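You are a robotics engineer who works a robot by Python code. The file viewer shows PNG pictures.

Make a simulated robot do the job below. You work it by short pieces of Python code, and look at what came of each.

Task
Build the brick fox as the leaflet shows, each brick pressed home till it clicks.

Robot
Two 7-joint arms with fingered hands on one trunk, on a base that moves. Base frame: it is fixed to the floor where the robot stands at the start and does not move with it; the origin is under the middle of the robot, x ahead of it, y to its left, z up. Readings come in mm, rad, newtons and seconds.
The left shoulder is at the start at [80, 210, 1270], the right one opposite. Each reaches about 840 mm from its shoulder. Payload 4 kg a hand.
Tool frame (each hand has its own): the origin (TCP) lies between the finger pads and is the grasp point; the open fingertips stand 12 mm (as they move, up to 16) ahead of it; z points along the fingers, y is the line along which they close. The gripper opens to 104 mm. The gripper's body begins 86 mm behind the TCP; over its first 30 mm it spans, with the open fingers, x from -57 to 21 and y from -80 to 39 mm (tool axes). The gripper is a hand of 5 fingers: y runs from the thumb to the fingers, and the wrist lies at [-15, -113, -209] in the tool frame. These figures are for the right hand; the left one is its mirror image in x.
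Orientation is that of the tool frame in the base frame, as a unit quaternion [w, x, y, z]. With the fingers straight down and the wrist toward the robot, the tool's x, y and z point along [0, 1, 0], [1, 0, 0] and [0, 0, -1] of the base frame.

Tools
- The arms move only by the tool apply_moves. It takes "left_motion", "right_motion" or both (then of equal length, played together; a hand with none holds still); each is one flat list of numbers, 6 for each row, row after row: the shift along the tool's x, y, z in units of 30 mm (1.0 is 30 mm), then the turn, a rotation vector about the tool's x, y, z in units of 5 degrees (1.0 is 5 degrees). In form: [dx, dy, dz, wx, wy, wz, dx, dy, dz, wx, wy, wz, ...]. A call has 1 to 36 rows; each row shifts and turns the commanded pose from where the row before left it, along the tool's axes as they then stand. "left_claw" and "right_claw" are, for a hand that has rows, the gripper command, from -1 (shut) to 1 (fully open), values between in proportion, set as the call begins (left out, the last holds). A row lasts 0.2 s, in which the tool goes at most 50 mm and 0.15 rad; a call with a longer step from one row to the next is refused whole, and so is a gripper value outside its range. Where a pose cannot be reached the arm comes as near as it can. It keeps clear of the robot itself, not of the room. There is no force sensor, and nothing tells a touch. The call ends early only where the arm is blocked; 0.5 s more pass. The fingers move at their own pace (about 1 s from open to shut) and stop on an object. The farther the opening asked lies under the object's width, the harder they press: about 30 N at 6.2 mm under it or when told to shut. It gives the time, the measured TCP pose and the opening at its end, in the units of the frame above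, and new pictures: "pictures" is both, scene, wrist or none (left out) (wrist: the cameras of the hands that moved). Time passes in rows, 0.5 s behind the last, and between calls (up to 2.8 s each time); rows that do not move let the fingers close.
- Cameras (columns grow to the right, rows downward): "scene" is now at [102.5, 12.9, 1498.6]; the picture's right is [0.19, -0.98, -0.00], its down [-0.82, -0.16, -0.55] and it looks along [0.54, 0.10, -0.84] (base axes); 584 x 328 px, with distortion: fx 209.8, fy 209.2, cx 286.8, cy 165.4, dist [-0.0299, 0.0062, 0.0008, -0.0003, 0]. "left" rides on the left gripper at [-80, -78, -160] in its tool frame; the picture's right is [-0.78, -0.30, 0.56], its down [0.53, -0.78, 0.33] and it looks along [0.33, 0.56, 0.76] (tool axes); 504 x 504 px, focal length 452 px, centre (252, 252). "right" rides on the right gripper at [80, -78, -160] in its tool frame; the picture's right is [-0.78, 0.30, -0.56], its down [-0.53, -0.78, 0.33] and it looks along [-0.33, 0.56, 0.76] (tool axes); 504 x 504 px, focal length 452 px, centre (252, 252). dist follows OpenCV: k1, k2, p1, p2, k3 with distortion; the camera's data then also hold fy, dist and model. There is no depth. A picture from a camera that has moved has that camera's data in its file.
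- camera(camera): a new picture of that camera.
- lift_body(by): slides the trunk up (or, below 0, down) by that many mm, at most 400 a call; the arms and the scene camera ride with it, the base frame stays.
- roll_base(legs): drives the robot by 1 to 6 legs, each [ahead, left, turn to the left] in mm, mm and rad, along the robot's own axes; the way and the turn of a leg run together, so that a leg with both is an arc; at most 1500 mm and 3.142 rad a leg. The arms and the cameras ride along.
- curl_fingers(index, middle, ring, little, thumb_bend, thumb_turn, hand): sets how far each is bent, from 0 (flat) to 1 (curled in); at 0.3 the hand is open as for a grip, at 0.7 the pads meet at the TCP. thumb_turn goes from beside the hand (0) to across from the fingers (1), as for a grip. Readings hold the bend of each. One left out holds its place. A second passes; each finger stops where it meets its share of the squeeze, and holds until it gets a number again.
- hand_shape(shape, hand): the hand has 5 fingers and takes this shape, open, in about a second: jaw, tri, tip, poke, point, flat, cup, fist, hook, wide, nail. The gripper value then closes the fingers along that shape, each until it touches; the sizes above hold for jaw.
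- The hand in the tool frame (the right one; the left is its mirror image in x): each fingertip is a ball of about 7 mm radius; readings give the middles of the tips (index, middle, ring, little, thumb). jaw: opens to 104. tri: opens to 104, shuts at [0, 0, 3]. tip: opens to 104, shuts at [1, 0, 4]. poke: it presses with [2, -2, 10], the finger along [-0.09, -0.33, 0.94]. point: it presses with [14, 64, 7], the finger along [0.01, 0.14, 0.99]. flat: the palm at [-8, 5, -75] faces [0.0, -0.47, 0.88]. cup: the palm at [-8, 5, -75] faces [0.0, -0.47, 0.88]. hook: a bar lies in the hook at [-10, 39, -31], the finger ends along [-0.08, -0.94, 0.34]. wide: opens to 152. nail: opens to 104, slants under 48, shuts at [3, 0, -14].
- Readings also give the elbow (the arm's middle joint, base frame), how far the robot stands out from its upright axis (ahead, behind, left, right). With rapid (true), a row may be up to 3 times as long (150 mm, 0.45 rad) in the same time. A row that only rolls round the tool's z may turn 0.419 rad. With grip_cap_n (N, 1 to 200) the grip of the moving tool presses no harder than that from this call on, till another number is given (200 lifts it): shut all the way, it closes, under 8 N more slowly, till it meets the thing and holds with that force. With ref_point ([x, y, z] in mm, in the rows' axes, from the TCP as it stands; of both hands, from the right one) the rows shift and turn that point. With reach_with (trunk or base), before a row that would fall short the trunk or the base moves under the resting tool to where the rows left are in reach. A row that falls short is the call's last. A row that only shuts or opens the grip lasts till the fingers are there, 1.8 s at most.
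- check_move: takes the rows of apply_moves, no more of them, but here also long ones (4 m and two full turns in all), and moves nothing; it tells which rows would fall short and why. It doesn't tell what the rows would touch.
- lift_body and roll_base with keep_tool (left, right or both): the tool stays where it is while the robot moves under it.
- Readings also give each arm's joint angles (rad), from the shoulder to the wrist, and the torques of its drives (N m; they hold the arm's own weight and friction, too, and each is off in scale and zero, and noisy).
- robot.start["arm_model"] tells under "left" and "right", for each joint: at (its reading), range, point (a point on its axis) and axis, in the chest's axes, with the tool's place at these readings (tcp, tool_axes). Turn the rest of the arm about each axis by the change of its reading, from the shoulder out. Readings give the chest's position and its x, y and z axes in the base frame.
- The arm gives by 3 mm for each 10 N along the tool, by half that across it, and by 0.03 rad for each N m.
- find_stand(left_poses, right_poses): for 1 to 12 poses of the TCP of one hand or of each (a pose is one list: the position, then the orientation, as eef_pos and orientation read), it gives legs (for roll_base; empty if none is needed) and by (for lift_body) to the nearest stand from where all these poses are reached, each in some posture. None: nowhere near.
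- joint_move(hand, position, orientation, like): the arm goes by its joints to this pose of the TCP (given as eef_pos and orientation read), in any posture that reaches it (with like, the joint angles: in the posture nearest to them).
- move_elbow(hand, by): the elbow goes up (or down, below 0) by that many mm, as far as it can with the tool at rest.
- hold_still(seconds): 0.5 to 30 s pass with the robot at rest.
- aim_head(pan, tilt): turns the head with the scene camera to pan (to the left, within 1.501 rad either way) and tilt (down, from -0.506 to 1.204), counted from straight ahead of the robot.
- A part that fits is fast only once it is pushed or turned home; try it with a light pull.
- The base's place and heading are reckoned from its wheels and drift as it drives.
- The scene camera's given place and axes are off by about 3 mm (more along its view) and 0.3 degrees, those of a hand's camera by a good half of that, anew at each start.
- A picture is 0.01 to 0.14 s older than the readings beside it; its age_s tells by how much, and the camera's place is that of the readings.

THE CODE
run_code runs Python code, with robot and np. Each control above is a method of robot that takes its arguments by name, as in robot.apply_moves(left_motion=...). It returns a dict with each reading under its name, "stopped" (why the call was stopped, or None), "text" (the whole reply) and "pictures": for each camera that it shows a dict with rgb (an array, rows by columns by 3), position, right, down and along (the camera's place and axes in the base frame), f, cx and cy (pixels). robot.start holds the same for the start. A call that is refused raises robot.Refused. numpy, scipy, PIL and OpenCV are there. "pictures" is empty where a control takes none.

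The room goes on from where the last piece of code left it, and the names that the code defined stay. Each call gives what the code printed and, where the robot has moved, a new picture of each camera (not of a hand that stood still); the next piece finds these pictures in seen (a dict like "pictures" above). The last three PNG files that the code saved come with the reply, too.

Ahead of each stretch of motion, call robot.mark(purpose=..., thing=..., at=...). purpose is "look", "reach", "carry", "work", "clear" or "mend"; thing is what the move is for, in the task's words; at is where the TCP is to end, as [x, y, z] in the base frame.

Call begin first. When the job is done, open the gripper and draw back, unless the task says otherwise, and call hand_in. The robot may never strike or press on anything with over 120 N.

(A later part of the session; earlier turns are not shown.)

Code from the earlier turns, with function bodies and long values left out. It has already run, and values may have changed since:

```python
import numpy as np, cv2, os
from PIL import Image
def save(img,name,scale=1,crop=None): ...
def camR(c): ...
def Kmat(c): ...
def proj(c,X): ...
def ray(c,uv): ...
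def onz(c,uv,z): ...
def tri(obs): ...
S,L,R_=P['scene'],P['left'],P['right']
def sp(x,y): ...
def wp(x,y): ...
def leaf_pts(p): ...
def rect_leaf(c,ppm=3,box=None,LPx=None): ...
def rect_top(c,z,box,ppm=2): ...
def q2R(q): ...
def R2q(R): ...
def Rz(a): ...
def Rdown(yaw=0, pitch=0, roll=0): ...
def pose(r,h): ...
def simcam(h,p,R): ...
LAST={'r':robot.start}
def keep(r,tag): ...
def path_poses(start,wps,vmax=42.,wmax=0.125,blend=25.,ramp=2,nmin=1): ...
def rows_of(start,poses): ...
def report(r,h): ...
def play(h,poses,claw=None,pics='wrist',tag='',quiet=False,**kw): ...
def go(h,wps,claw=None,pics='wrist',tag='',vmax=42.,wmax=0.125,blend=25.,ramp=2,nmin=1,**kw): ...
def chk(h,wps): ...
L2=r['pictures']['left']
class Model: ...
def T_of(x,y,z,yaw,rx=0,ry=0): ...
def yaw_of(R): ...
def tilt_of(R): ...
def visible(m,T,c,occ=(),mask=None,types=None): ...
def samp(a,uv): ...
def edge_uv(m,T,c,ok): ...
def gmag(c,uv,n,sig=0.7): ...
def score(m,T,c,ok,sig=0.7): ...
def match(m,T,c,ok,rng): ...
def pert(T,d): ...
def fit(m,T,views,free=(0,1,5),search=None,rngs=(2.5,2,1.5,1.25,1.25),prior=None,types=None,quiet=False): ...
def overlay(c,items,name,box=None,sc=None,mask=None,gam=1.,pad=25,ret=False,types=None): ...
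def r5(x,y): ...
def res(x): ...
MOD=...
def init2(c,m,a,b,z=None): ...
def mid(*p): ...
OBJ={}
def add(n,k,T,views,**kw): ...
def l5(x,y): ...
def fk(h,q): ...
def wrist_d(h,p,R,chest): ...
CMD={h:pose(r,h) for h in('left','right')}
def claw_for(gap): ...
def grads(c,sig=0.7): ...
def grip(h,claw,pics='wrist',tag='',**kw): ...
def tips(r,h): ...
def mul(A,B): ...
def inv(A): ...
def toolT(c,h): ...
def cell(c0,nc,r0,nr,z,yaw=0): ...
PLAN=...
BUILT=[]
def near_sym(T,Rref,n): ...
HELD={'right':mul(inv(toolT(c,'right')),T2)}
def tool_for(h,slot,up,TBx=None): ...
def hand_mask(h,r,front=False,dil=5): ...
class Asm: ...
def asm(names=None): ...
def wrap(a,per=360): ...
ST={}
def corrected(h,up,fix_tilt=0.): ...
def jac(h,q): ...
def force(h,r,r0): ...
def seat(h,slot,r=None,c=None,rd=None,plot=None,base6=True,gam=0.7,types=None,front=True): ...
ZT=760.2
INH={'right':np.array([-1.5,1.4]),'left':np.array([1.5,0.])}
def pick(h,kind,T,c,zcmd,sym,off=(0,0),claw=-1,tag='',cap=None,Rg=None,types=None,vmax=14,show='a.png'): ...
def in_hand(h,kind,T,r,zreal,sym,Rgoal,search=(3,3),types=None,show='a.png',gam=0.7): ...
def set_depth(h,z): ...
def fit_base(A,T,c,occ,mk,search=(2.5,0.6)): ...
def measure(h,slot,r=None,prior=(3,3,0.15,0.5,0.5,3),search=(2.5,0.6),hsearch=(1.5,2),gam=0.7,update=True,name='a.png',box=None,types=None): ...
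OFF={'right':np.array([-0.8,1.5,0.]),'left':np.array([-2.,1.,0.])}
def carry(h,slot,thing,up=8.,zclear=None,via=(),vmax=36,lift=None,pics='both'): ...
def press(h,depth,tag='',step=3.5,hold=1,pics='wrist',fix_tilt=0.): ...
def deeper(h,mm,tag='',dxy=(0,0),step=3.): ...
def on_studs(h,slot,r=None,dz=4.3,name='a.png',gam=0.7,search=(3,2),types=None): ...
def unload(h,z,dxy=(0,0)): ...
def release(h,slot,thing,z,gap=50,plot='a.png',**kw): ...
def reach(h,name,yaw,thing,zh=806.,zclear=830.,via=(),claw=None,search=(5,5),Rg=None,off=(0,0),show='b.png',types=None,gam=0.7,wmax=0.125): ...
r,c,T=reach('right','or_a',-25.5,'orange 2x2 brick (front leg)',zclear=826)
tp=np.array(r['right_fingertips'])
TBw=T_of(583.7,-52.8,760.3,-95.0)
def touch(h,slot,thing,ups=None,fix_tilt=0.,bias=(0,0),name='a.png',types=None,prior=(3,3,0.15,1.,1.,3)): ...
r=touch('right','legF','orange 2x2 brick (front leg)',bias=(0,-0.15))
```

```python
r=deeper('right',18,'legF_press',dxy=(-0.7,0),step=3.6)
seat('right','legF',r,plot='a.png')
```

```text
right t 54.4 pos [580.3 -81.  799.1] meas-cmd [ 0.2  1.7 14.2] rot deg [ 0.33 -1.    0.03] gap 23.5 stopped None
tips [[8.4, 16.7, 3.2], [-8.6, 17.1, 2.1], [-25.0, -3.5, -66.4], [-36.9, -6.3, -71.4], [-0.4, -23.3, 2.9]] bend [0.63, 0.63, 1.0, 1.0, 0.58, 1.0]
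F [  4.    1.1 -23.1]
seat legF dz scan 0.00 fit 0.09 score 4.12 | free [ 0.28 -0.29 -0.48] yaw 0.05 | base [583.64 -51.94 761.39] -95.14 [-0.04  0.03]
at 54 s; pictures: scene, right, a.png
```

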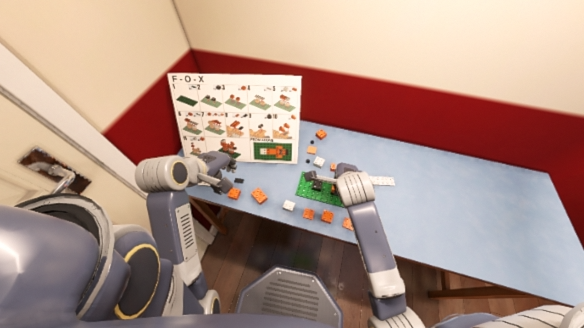

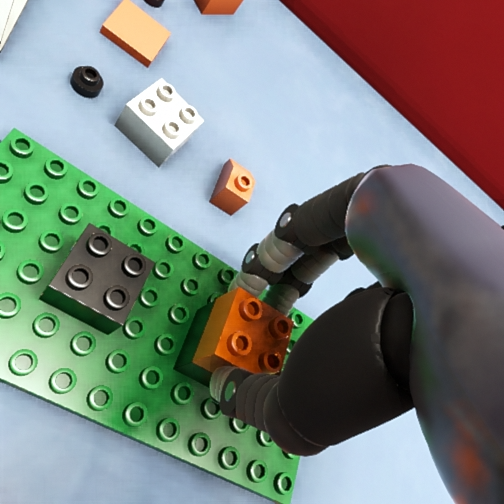

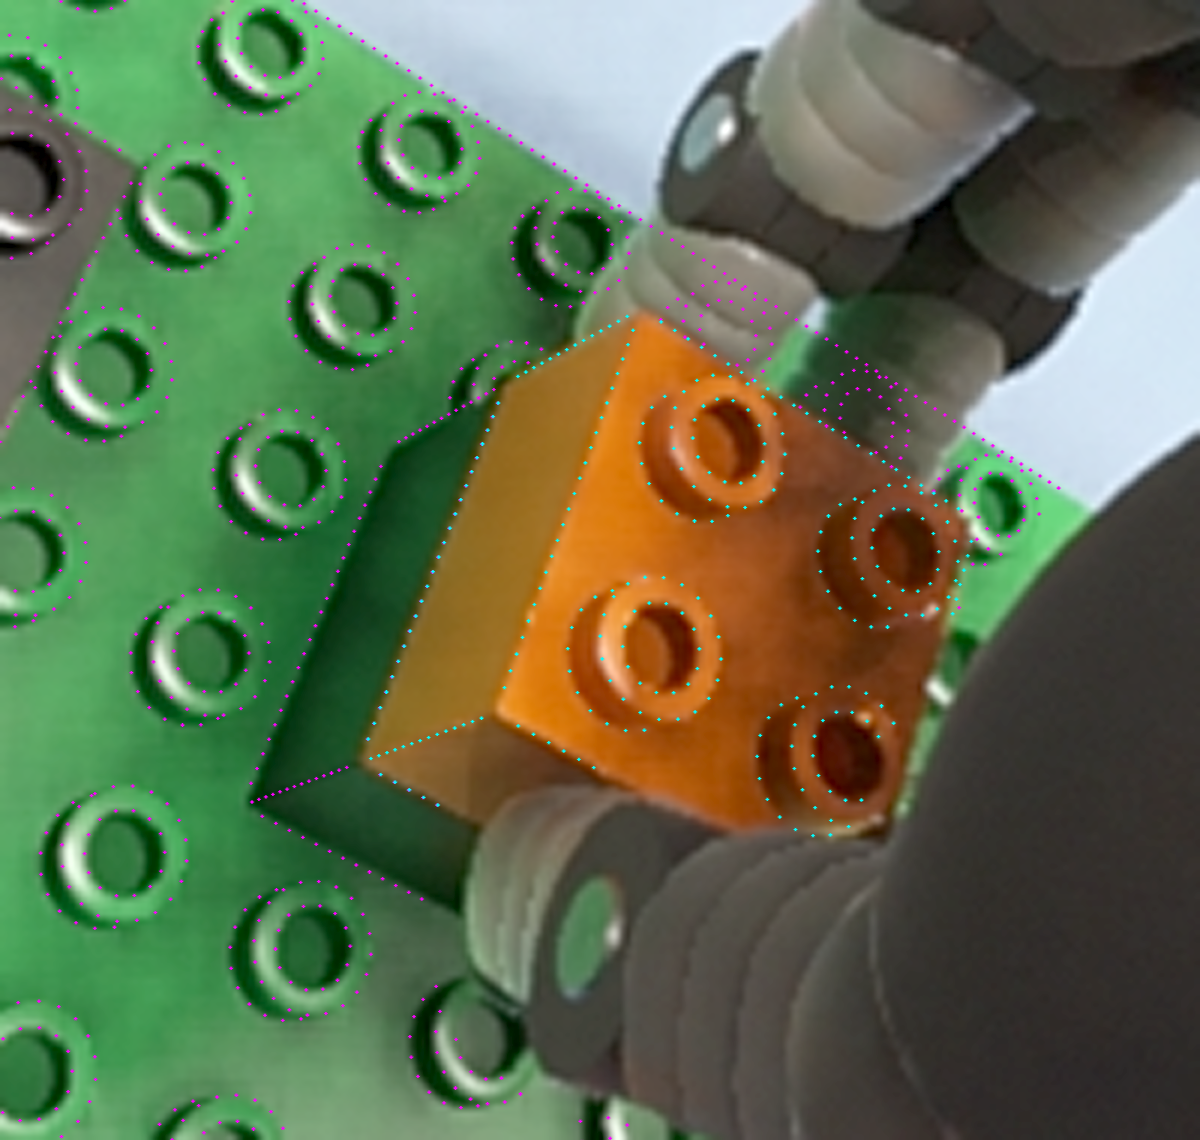

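```python
r=release('right','legF','orange 2x2 brick (front leg)',799,plot=None)
OBJ['wp1'][1]=T_of(653,-236,ZT,-82.6)
r,c,T=reach('right','wp1',7.4,'white 2x6 plate',zh=795,zclear=842,show='b.png')
WP1=(r,c,T)
robot.mark(purpose='reach',thing='orange 2x2 brick (rear leg)',at=[503,246,775])
r=robot.hand_shape(shape='tri',hand='left'); keep(r,'lshape'); tips(r,'left')
OBJ['or_d'][1]=T_of(502.5,246,ZT,-95.7)
r,c,T=reach('left','or_d',-5.7,'orange 2x2 brick (rear leg)',zclear=806,claw=claw_for(50),show='a.png'); tips(r,'left')
```

```text
right t 56.8 pos [577.6 -84.4 798.4] meas-cmd [-2.5 -1.7 -0.6] rot deg [-0.03 -0.09 -0.05] gap 50.5 stopped None
seat legF dz scan 0.00 fit 0.17 score 4.34 | free [ 0.44 -0.51 -0.83] yaw 0.05 | base [581.1  -52.11 760.05] -95.17 [ 0.06 -0.  ]
right t 59.3 pos [ 648.5 -233.9  795.2] meas-cmd [-2.9  0.8  0.2] rot deg [-0.15 -0.17 -0.02] gap 50.3 stopped None
fit [ 654.01 -235.36  760.2 ] yaw -82.47 tilt [-0.  0.] n 682 med 0.19
tips [[-8.4, 57.3, 3.3], [9.0, 58.3, 4.5], [25.3, -6.9, -51.7], [36.2, -8.6, -57.4], [0.2, -58.3, 2.4]] bend [0.31, 0.31, 0.93, 0.93, 0.3, 0.97]
left t 61.5 pos [501.4 243.3 802.3] meas-cmd [-1.  -1.2 -3.7] rot deg [0.   0.   0.11] gap 46.4 stopped None
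fit [501.39 247.7  760.2 ] yaw -95.22 tilt [-0.  0.] n 314 med 0.28
tips [[-7.0, 29.1, 4.3], [8.9, 29.0, 2.9], [24.5, -6.8, -56.0], [36.4, -7.8, -63.2], [-1.1, -28.9, 1.7]] bend [0.54, 0.53, 0.96, 0.97, 0.52, 1.0]
at 61 s; pictures: scene, right, left, b.png, a.png
```

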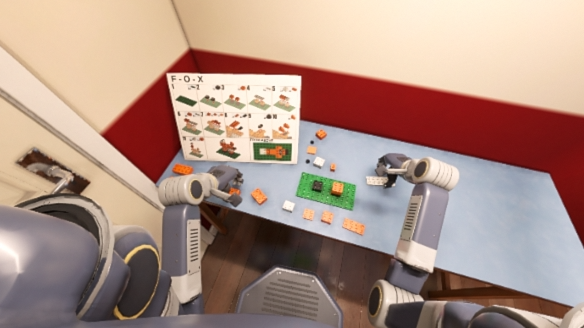

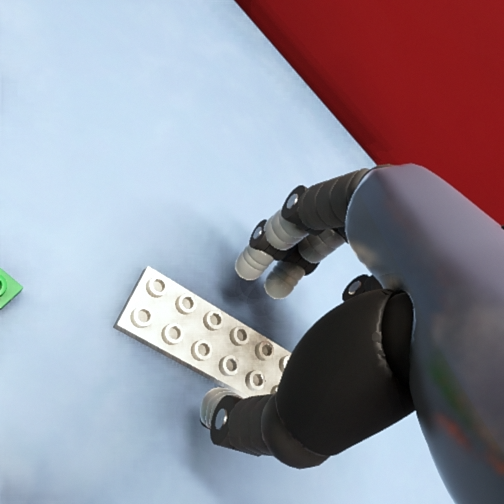

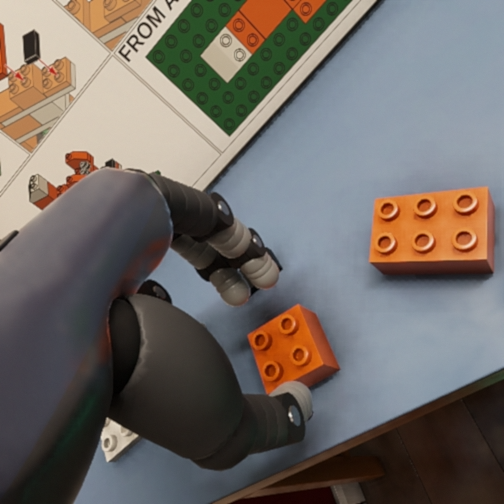

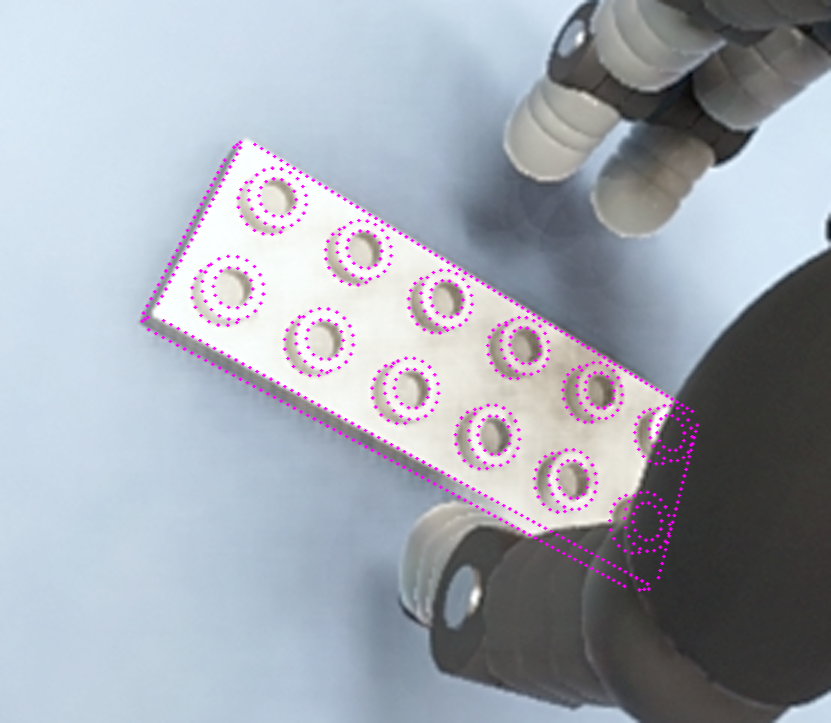

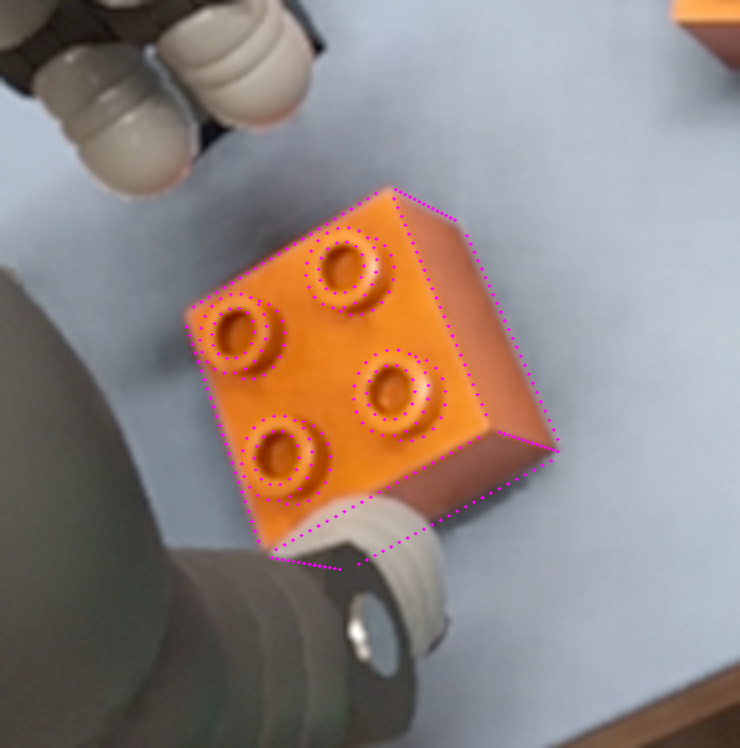

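```python
print('tool by camera',toolT(c,'left')[0],CMD['left'][0])
fit(MOD['b22'],T,[(c,(),hand_mask('left',r))],free=(0,1,2,5))
Tb23=init2(c,MOD['b23'],mid((388,208),(385,244)),mid((466,203),(465,240)))
Tb23=fit(MOD['b23'],Tb23,[(c,(),None)],search=(3,3)); OBJ['b23']=[MOD['b23'],Tb23]
fit(MOD['b23'],Tb23,[(c,(),None)],free=(0,1,2,5))
Tt=toolT(c,'left'); print(proj(c,Tt[0]+np.array(r['left_fingertips'])@Tt[1].T))
save(c['rgb'],'b.png',6,(200,230,340,440))
INH['left']=np.array([1.0,0.5])
r=pick('left','b22',T,c,778,4,tag='or_d')
T2=in_hand('left','b22',T,r,775.5,4,Rz(-95),show='a.png')
```

```text
tool by camera [501.09936852 244.98473596 802.77654939] [502.35102038 244.50741665 806.        ]
fit [503.01 248.88 756.95] yaw -95.56 tilt [-0.  0.] n 315 med 0.11
fit [509.16 164.72 760.2 ] yaw -127.78 tilt [-0.  0.] n 494 med 0.33
fit [510.47 164.34 757.23] yaw -127.83 tilt [-0.  0.] n 494 med 0.14
[[257.34490521 275.26352013]
 [229.39795909 292.04593158]
 [119.07096311 356.25898987]
 [ 78.47356933 371.84834222]
 [286.74759423 401.02119638]]
to [502.1 246.3 778. ] turn 0.34
left t 62.8 pos [500.9 246.9 775.6] meas-cmd [-1.2  0.6 -2.4] rot deg [ 0.    0.   -0.15] gap 49.0 stopped None
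left t 64.5 pos [500.9 247.  775.8] meas-cmd [-1.2  0.7 -2.2] rot deg [ 0.    0.   -0.15] gap 23.3 stopped None
tips [[-7.9, 18.9, 3.6], [9.0, 20.0, 4.1], [24.0, -7.5, -60.5], [36.1, -7.1, -66.1], [0.1, -19.3, 2.6]] bend [0.6, 0.6, 0.98, 0.99, 0.6, 1.0]
fit [499.25 246.07 760.56] yaw -94.18 tilt [-0.  0.] n 289 med 0.26
fit [501.2  247.63 756.97] yaw -94.14 tilt [-0.  0.] n 294 med 0.22
in hand [-0.45 -0.98 15.3 ] camera-data z 775.86
at 64 s; pictures: scene, left, b.png, a.png
```

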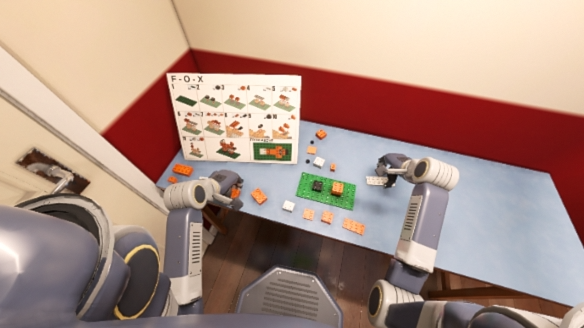

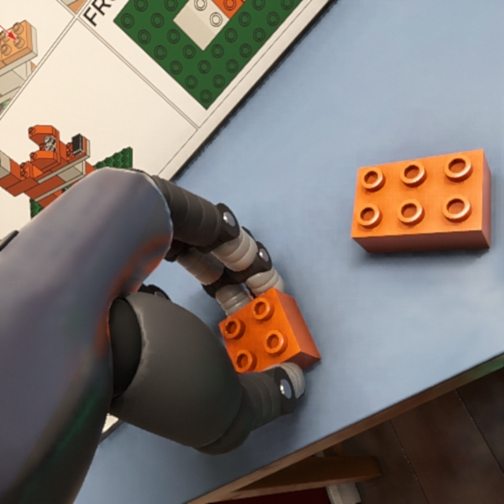

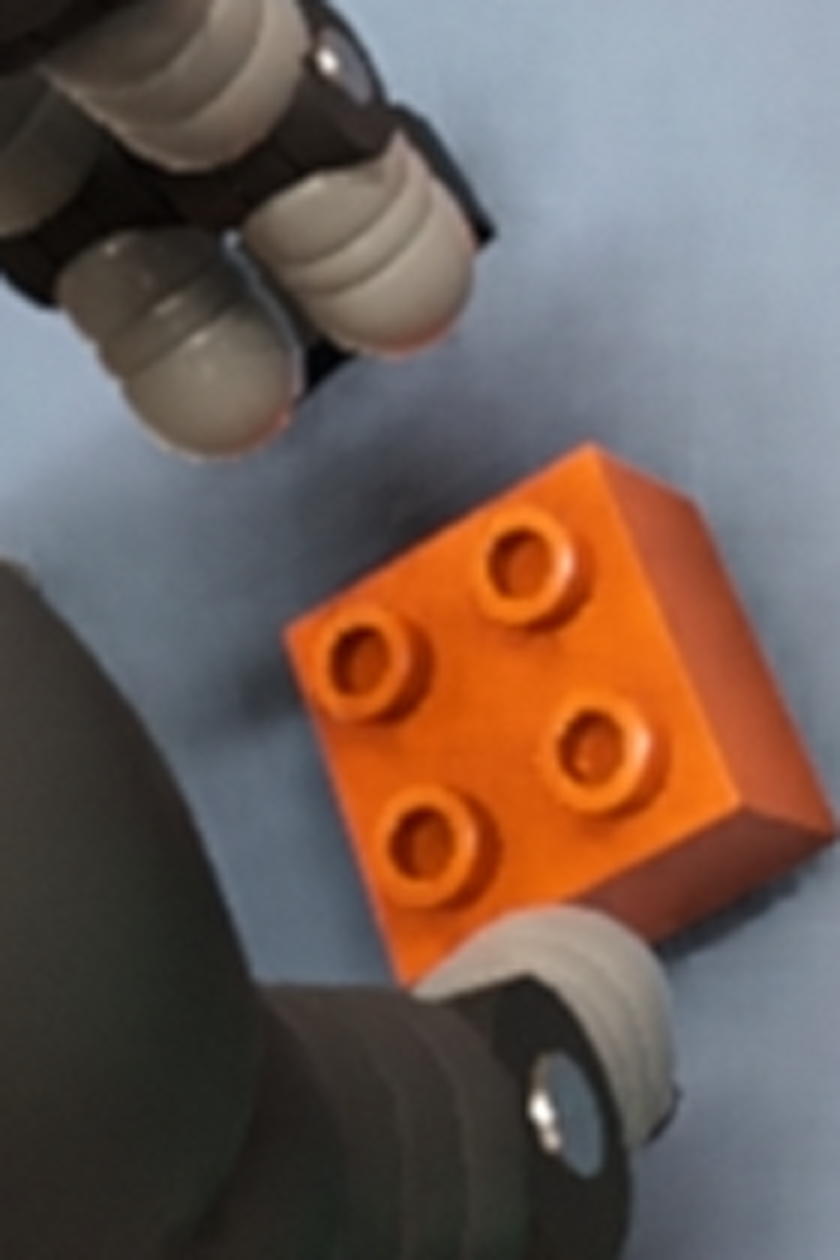

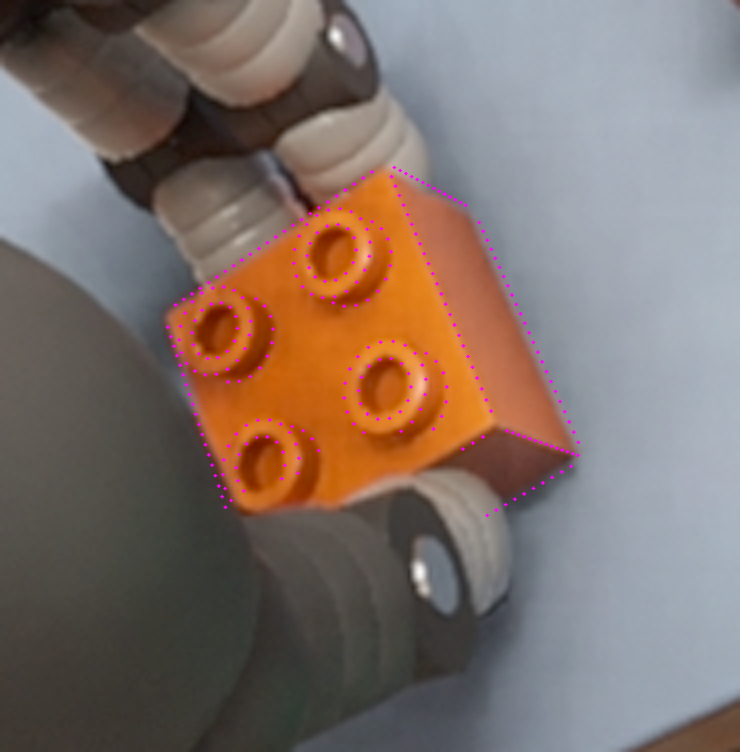

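```python
ZTC={'right':760.2,'left':757.2}
def in_hand(h,kind,T,r,zcmd_real,sym,Rgoal,search=(3,3),types=None,show='a.png',gam=0.7,wfree=0.5):
    c=r['pictures'][h]; m=MOD[kind]; Tt=toolT(c,h); mf=hand_mask(h,r,True)
    depth0=(zcmd_real+Tt[0][2]+r[h+'_eef_pos'][2]*0.5)/2.5-ZTC[h]
    T2=fit(m,(np.r_[T[0][:2],Tt[0][2]-depth0],T[1]),[(c,(),mf)],search=search,types=types)
    T3=fit(m,T2,[(c,(),mf)],free=(0,1,2,5),types=types)
    T2=fit(m,(T2[0]*(1-wfree)+T3[0]*wfree,T3[1]),[(c,(),mf)],types=types,quiet=True)
    T2=near_sym(T2,Rgoal,sym) if sym>1 else T2
    HELD[h]=mul(inv(Tt),T2); tp=np.array(r[h+'_fingertips'])
    print('in hand',np.round(HELD[h][0],2),'depth by height %.2f by size %.2f'%(depth0,Tt[0][2]-T3[0][2]),'finger mid y %.2f'%((tp[0,1]+tp[4,1])/2))
    if show: overlay(c,[(m,T2)],show,pad=40,gam=gam,mask=mf)
    return T2
T2=in_hand('left','b22',T,r,775.5,4,Rz(-95),show=None)
TBH={'right':TBw,'left':T_of(584.5,-52,757.3,-95.0)}
def tool_for(h,slot,up,TBx=None):
    G=mul(TBx or TBH[h],PLAN[slot][1]); return mul((G[0]+[0,0,up],G[1]),inv(HELD[h]))
ST['TBleft']=TBH['left']; OFF['left']=np.array([-1.2,0.5,-2.2])
tg=tool_for('left','legR',9); print(tg[0]); chk('left',[tg])
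r=carry('left','legR','orange 2x2 brick (rear leg)',up=9,zclear=834)
measure('left','legR',r,search=(5,1))
```

```text
fit [500.99 247.47 757.35] yaw -94.11 tilt [-0.  0.] n 294 med 0.22
fit [501.2  247.63 756.97] yaw -94.14 tilt [-0.  0.] n 294 med 0.22
in hand [ 1.2   0.72 18.69] depth by height 18.50 by size 18.89 finger mid y -0.20
[586.48877561 -21.2282968  810.5974757 ]
every row is in reach
left fingertips at the last pose, as now bent (base frame): [[605.0, -32.0, 805.0], [607.0, -15.0, 805.0], [582.0, 3.0, 870.0], [584.0, 15.0, 876.0], [567.0, -19.0, 807.0]]
left t 68.0 pos [585.6 -21.6 813.7] meas-cmd [-2.1  0.1  0.9] rot deg [0.43 0.05 0.19] gap 23.1 stopped None
tips [[-7.9, 18.9, 3.6], [9.0, 20.0, 4.1], [24.7, -4.5, -65.9], [37.2, -4.6, -70.9], [0.1, -19.3, 2.6]] bend [0.6, 0.6, 1.0, 1.0, 0.6, 1.0]
held fit [586.83 -18.62 795.7 ] yaw -95.17 tilt [0.71 0.48] n 444 med 0.15
base [578.73 -52.47 758.04] yaw -95.35 score 4.19
in hand moved [-0.18  0.18 -0.  ] | held-goal (base axes) [ 5.11  1.99 12.06] yaw 0.18 tilt [0.71 0.48]
at 68 s; pictures: scene, left, a.png
```

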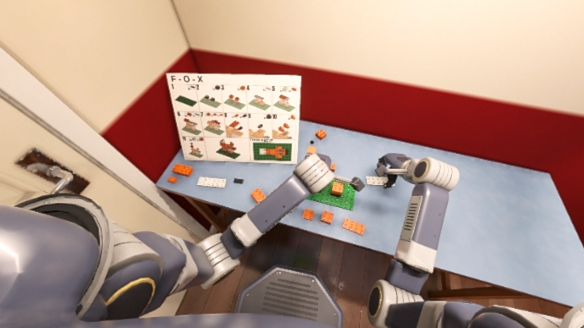

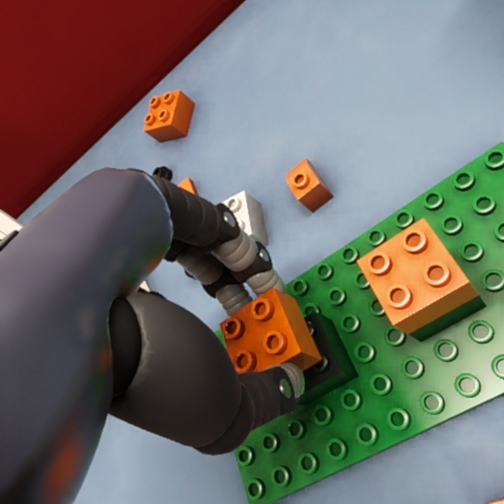

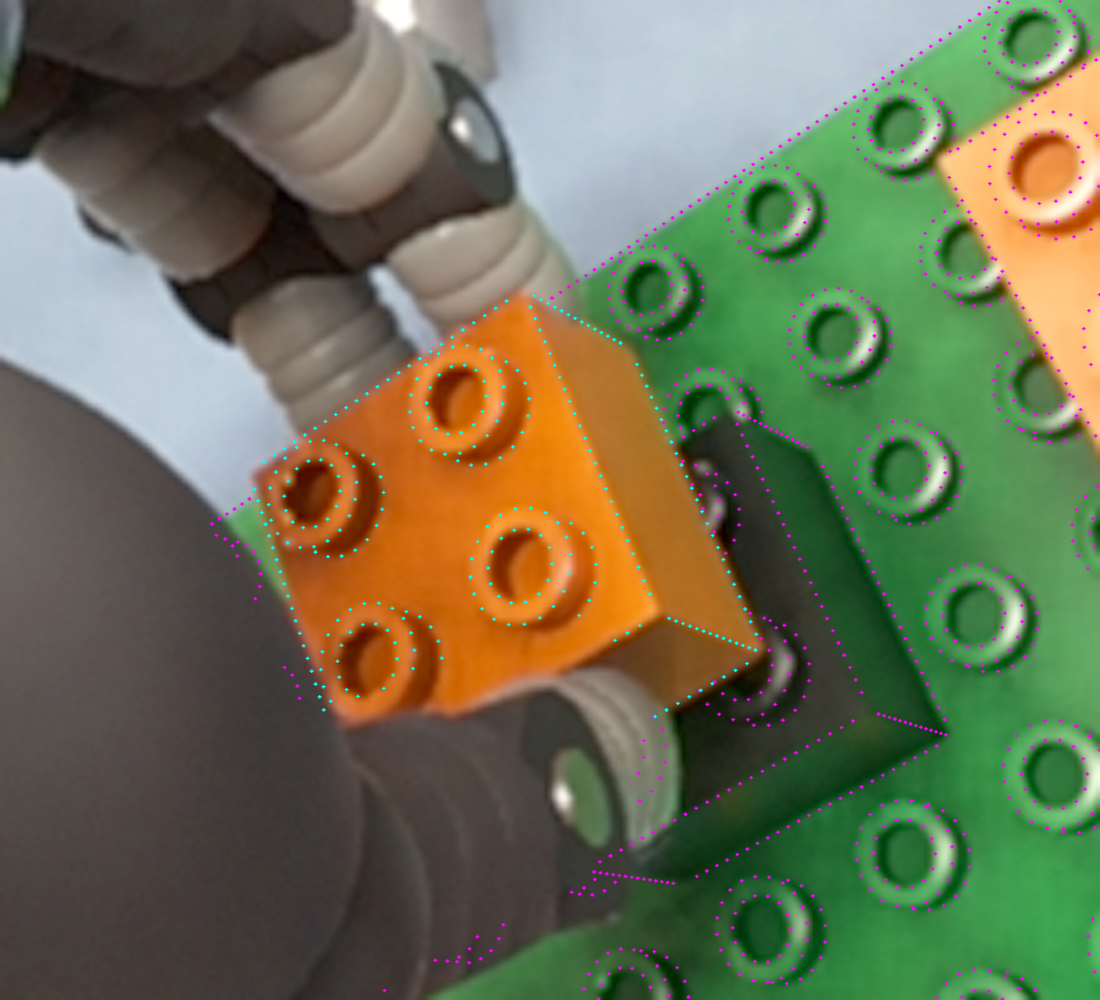

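```python
def near(h,slot,up=5.6,fix_tilt=0.,**kw):
    u0=ST['d'][2]
    r=play(h,[corrected(h,u,fix_tilt) for u in(max(up,(u0+up)/2),up)],tag=slot+'_near')
    measure(h,slot,r,**kw); return r
r=near('left','legR',fix_tilt=0.5)
```

```text
left t 68.6 pos [581.8 -23.6 807. ] meas-cmd [-0.7 -0.   0.7] rot deg [ 0.35 -0.25 -0.12] gap 23.1 stopped None
held fit [582.94 -23.12 787.71] yaw -95.57 tilt [0.71 0.1 ] n 444 med 0.10
base [579.1  -54.02 757.83] yaw -95.43 score 4.35
in hand moved [-0.04  0.08  0.  ] | held-goal (base axes) [ 0.81 -0.95  4.28] yaw -0.14 tilt [0.71 0.1 ]
at 69 s; pictures: scene, left, a.png
```

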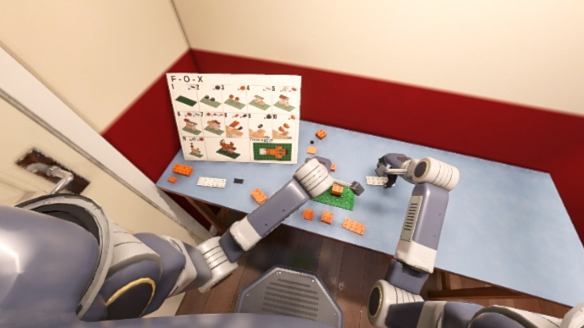

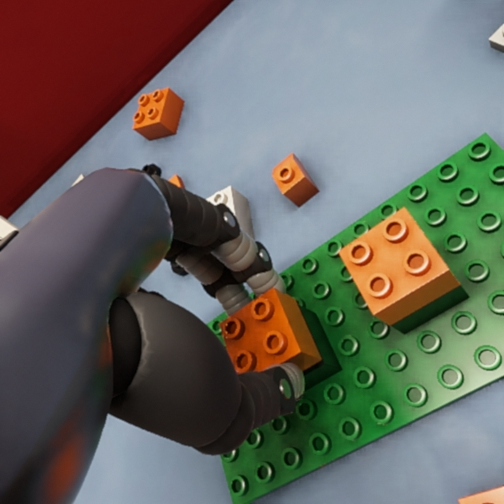

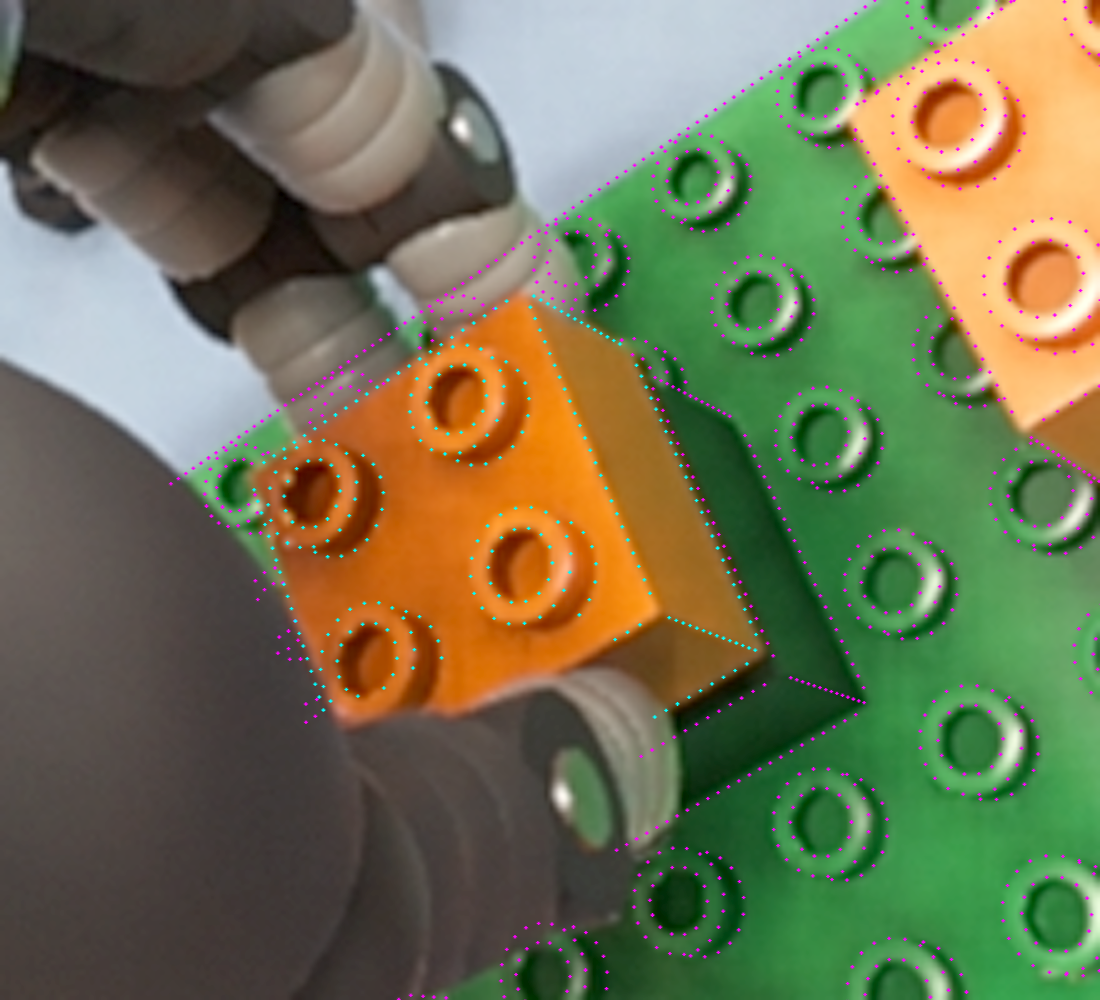

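```python
r=touch('left','legR','orange 2x2 brick (rear leg)')
```

```text
left t 69.6 pos [581.  -23.4 803.3] meas-cmd [-0.7 -0.8  0.9] rot deg [ 0.18 -0.24  0.07] gap 23.0 stopped None
F [-0.6 -0.9 -2.9]
held fit [581.25 -21.01 785.9 ] yaw -95.43 tilt [0.9  0.13] n 444 med 0.08
base [577.65 -53.35 758.  ] yaw -95.36 score 4.36
in hand moved [0.08 0.28 0.02] | held-goal (base axes) [0.62 0.48 2.3 ] yaw -0.07 tilt [0.9  0.13]
seat legR dz scan 3.00 fit 3.06 score 4.29 | free [0.36 0.03 2.61] yaw -0.25 | base [577.57 -53.4  758.07] -95.40 [-0.13  0.23]
at 70 s; pictures: scene, a.png
```

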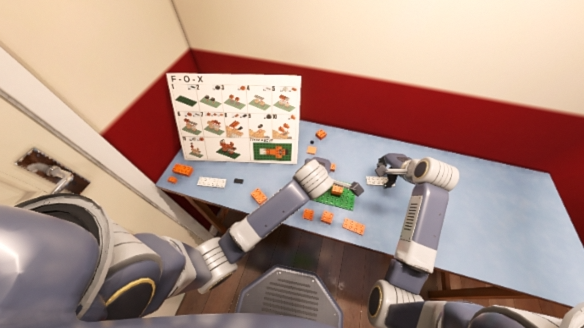

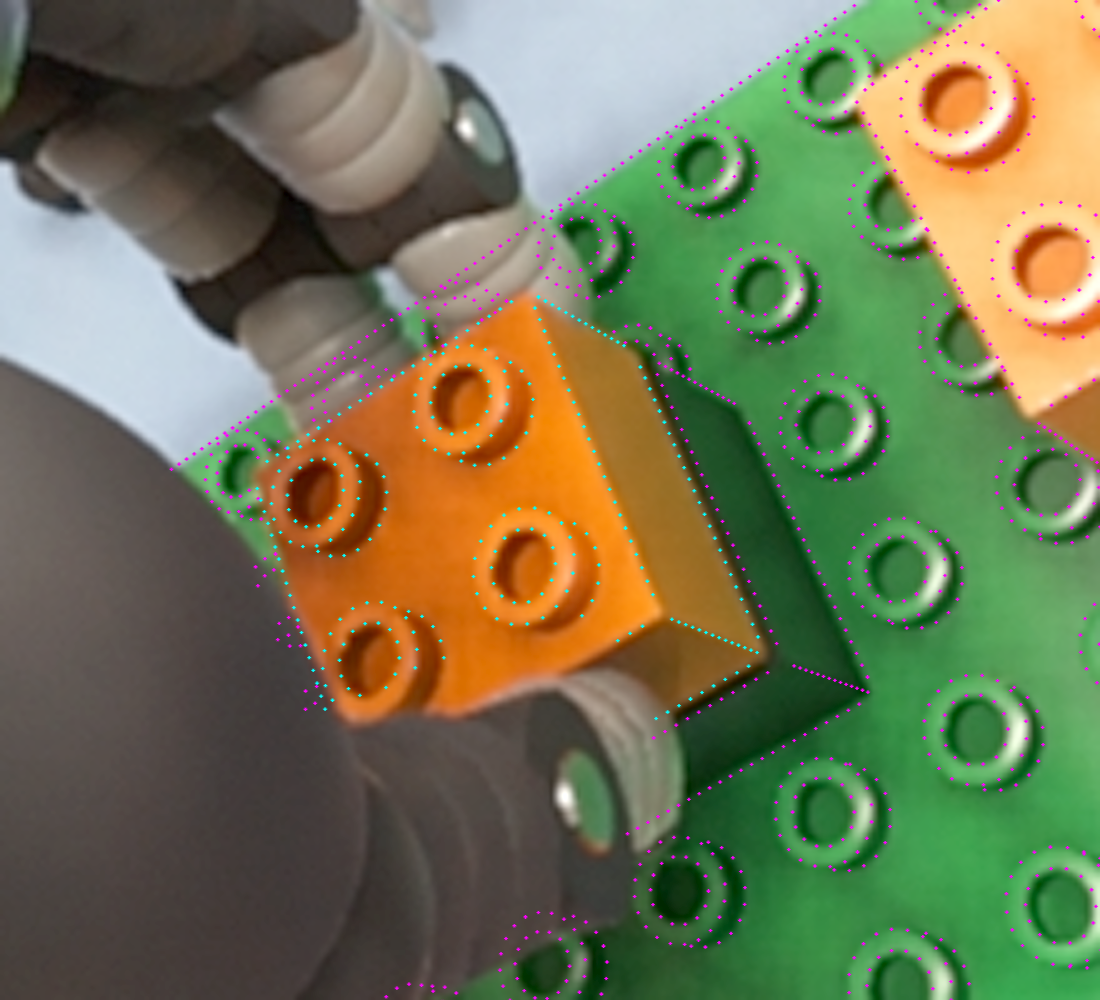

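```python
r=deeper('left',17,'legR_press',dxy=(-0.5,0),step=3.4)
seat('left','legR',r,plot='a.png')
```

```text
left t 70.8 pos [582.2 -23.8 798. ] meas-cmd [ 1.  -1.2 12.6] rot deg [-0.19 -1.03  0.07] gap 23.7 stopped None
tips [[-8.3, 18.9, 2.8], [10.5, 18.6, 2.9], [24.7, -4.5, -65.9], [37.2, -4.6, -70.9], [1.0, -20.8, 3.4]] bend [0.61, 0.62, 1.0, 1.0, 0.59, 1.0]
F [  3.   -3.4 -25.2]
seat legR dz scan 0.00 fit -0.04 score 3.87 | free [ 0.45  0.31 -0.81] yaw -0.28 | base [576.77 -53.88 758.43] -95.32 [-0.18  0.25]
at 71 s; pictures: scene, left, a.png
```

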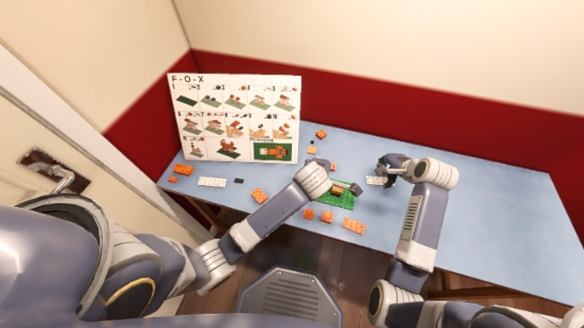

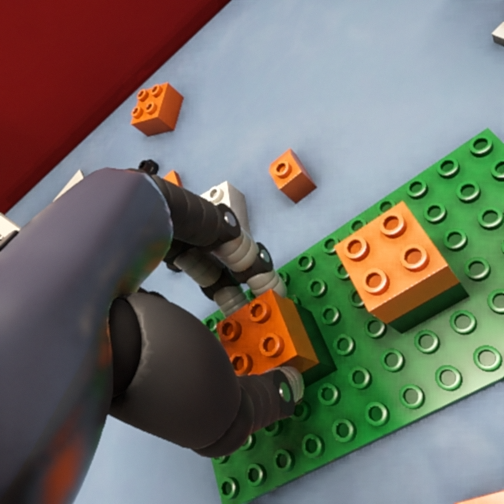

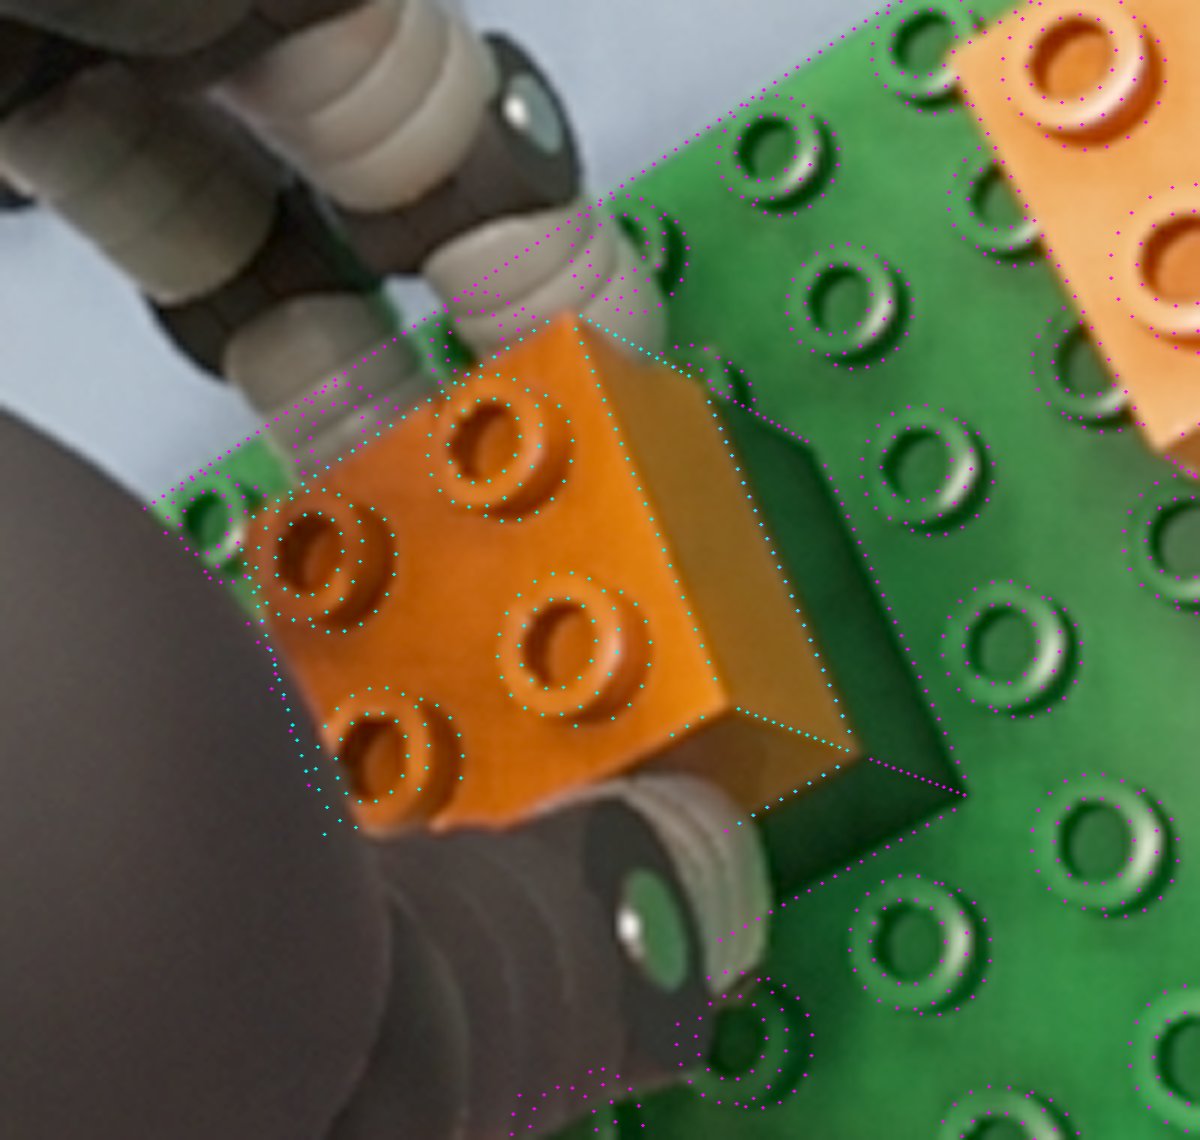

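```python
print('wall L2',onz(L2,[l5(0,205),l5(95,0),(262,283)],758))
print('wall L',onz(L,[wp(395,1195),wp(408,1255)],758))
print('leaflet foot L2',onz(L2,[l5(245,8),l5(1360,22)],758))
Sx=r['pictures'].get('scene',seen['scene'])
print('wall scene',onz(Sx,[(157,184),(181,149)],760))
Image.fromarray(rect_top(Sx,765,(400,750,150,600),3)).save('t.png')
save(L2['rgb'],'l.png',6,(190,250,330,440))
```

```text
wall L2 [[546.80055765 533.52474679 758.        ]
 [602.56711432 526.70956617 758.        ]
 [640.17432529 520.37145848 758.        ]]
wall L [[638.77435189 518.47015389 758.        ]
 [610.53845074 516.74736415 758.        ]]
leaflet foot L2 [[607.63228987 479.37923415 758.        ]
 [641.333622   242.11602012 758.        ]]
wall scene [[490.79240577 530.16008417 760.        ]
 [652.27214724 518.28946242 760.        ]]
at 71 s; pictures: t.png, l.png
```

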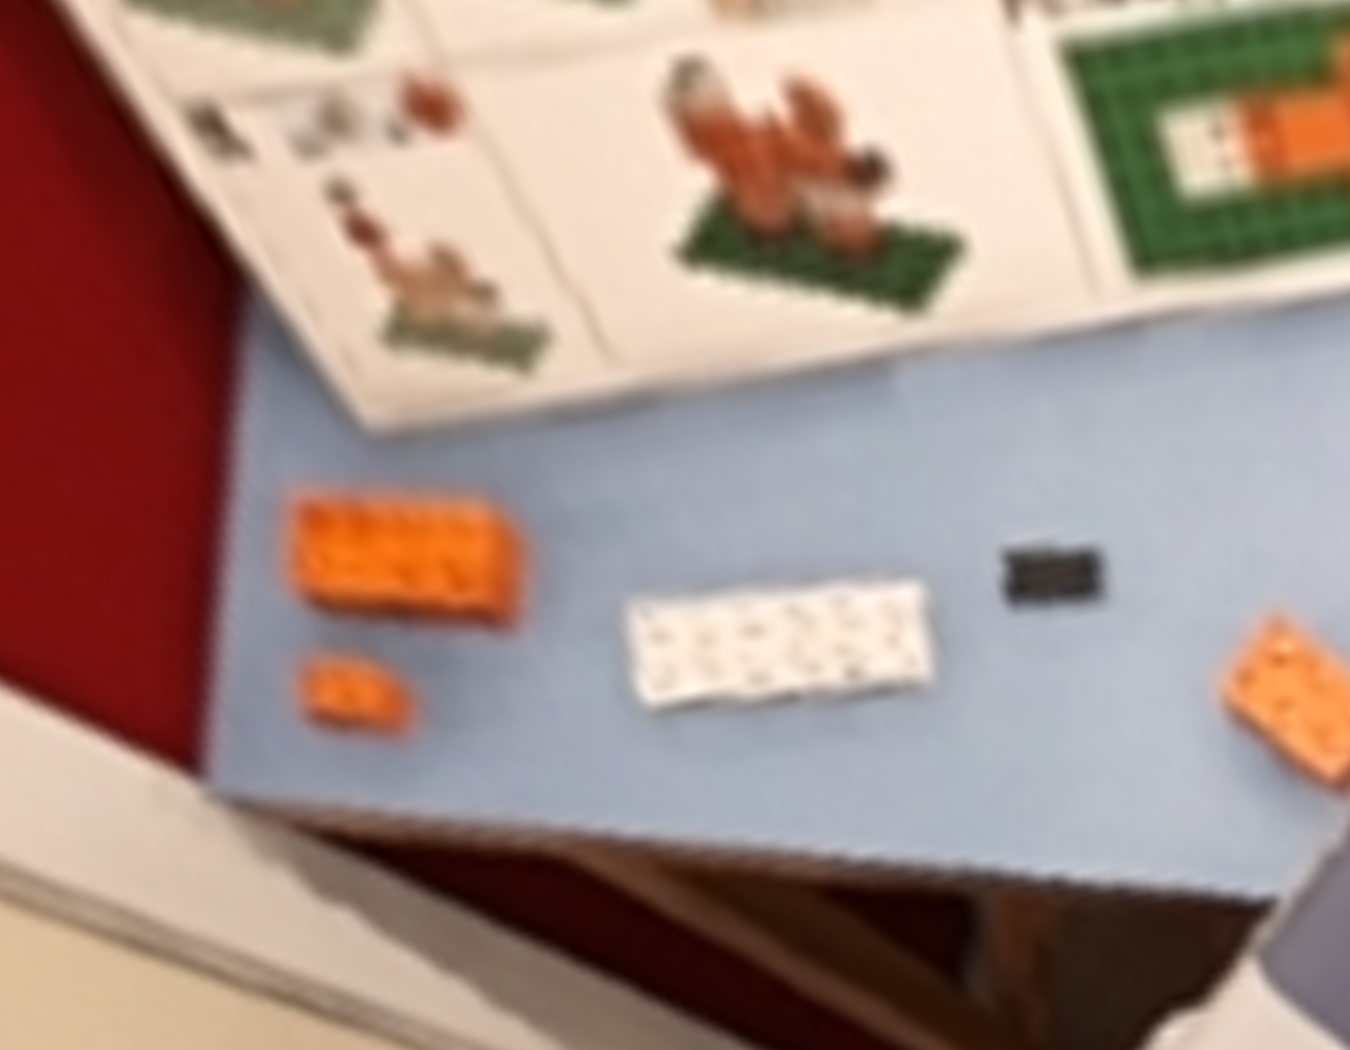

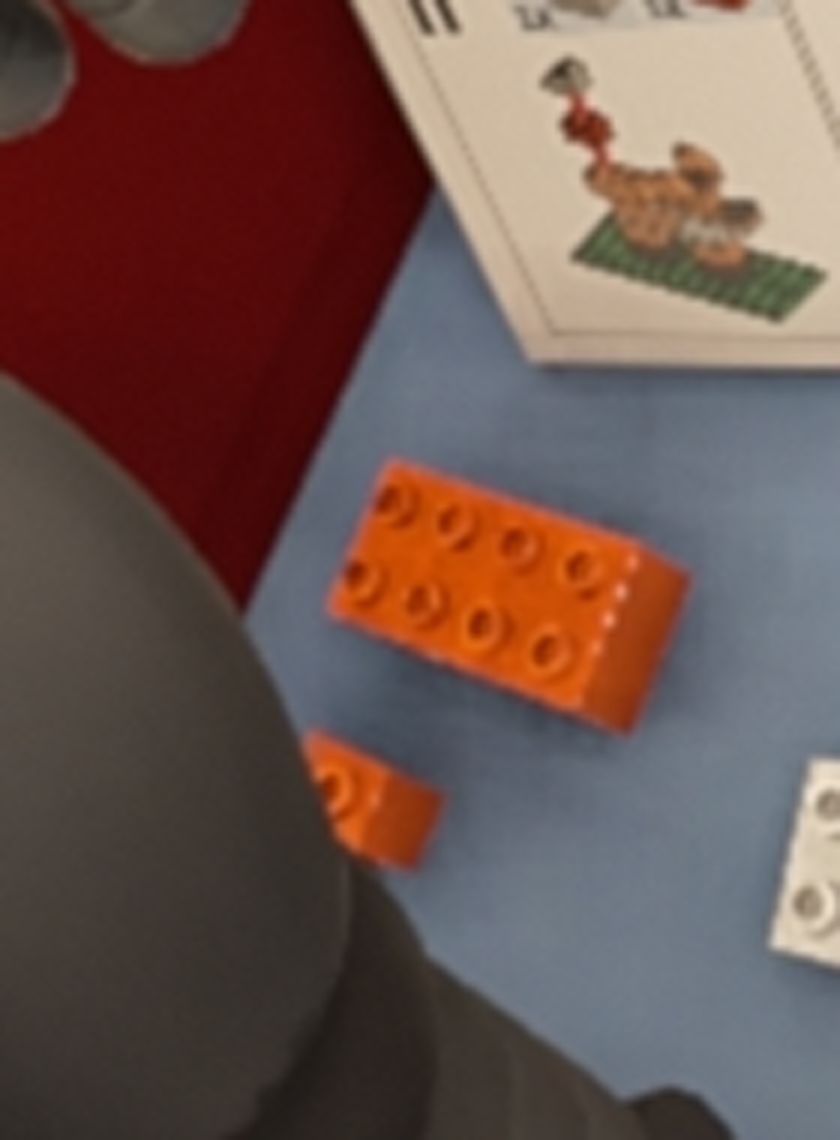

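```python
r=release('left','legR','orange 2x2 brick (rear leg)',798,gap=46,plot=None)
TBH['left']=T_of(578,-53.5,758,-95.35)
GP={'right':np.array([-0.3,1.2,2.3]),'left':np.array([-0.6,0.9,6.3])}  # middle of the fingertips in each camera's tool frame
def grasp_pose(h,T,Rn,hg,along=(0,0)):
    return T[0]+T[1]@np.r_[along,0]+[0,0,hg]-Rn@GP[h]
def reach2(h,name,Rt,thing,hg,along=(0,0),above=30.,zclear=845.,via=(),claw=None,search=(5,5),show='b.png',types=None,gam=0.7,wmax=0.125,check=True):
    m,T=OBJ[name]; p,R=CMD[h]; T=(np.r_[T[0][:2],ZTC[h]],T[1])
    g=grasp_pose(h,T,Rt,hg,along); tg=(g+[0,0,above],Rt)
    wps=[(np.r_[p[:2],max(zclear,p[2])],R)] if p[2]<zclear-1 else []
    wps+=list(via)+([(np.r_[g[:2],zclear],Rt)] if zclear>tg[0][2]+2 and not via else [])+[tg]
    if check:
        t=robot.check_move(**{h+'_motion':rows_of(CMD[h],path_poses(CMD[h],[(np.array(a,float),b) for a,b in wps],42,wmax,15))})['text']
        if not t.startswith('every row'): print(t); raise RuntimeError('not in reach')
    robot.mark(purpose='reach',thing=thing,at=g.tolist())
    r=go(h,wps,claw=claw,pics='both',tag=name+'_hover',blend=15,wmax=wmax); c=r['pictures'][h]
    T=fit(m,T,[(c,(),hand_mask(h,r))],search=search,types=types); OBJ[name][1]=T
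    if show: overlay(c,[(m,T)],show,pad=45,gam=gam)
    return r,c,T
OBJ['b24'][1]=T_of(561,461,757.2,-94.7)
Rt=Rdown(-4.7,0,15)
r,c,T=reach2('left','b24',Rt,'orange 2x4 brick',12.5,along=(6,0),above=32,zclear=842,via=[([530,150,845],Rdown(-5,0,6)),([545,420,835],Rt)])
print(r['left_elbow'],r['left_joint angles']); B24=(r,c,T)
```

```text
left t 73.1 pos [580.7 -23.9 797.6] meas-cmd [-0.5 -1.3 -0.4] rot deg [ 0.36 -0.09  0.07] gap 47.0 stopped None
seat legR dz scan 0.00 fit 0.03 score 4.37 | free [ 0.3   0.24 -0.52] yaw -0.10 | base [578.76 -54.77 758.17] -95.29 [-0.1   0.29]
left t 77.0 pos [559.9 453.8 806.3] meas-cmd [ 0.4 -0.2 -1.6] rot deg [0.05 0.04 0.05] gap 47.0 stopped None
fit [559.8  461.19 757.2 ] yaw -94.43 tilt [-0.  0.] n 527 med 0.13
[255.1, 223.1, 880.9] [0.471, 0.201, 0.323, 1.765, 0.288, -1.358, -0.953]
at 77 s; pictures: scene, left, b.png
```

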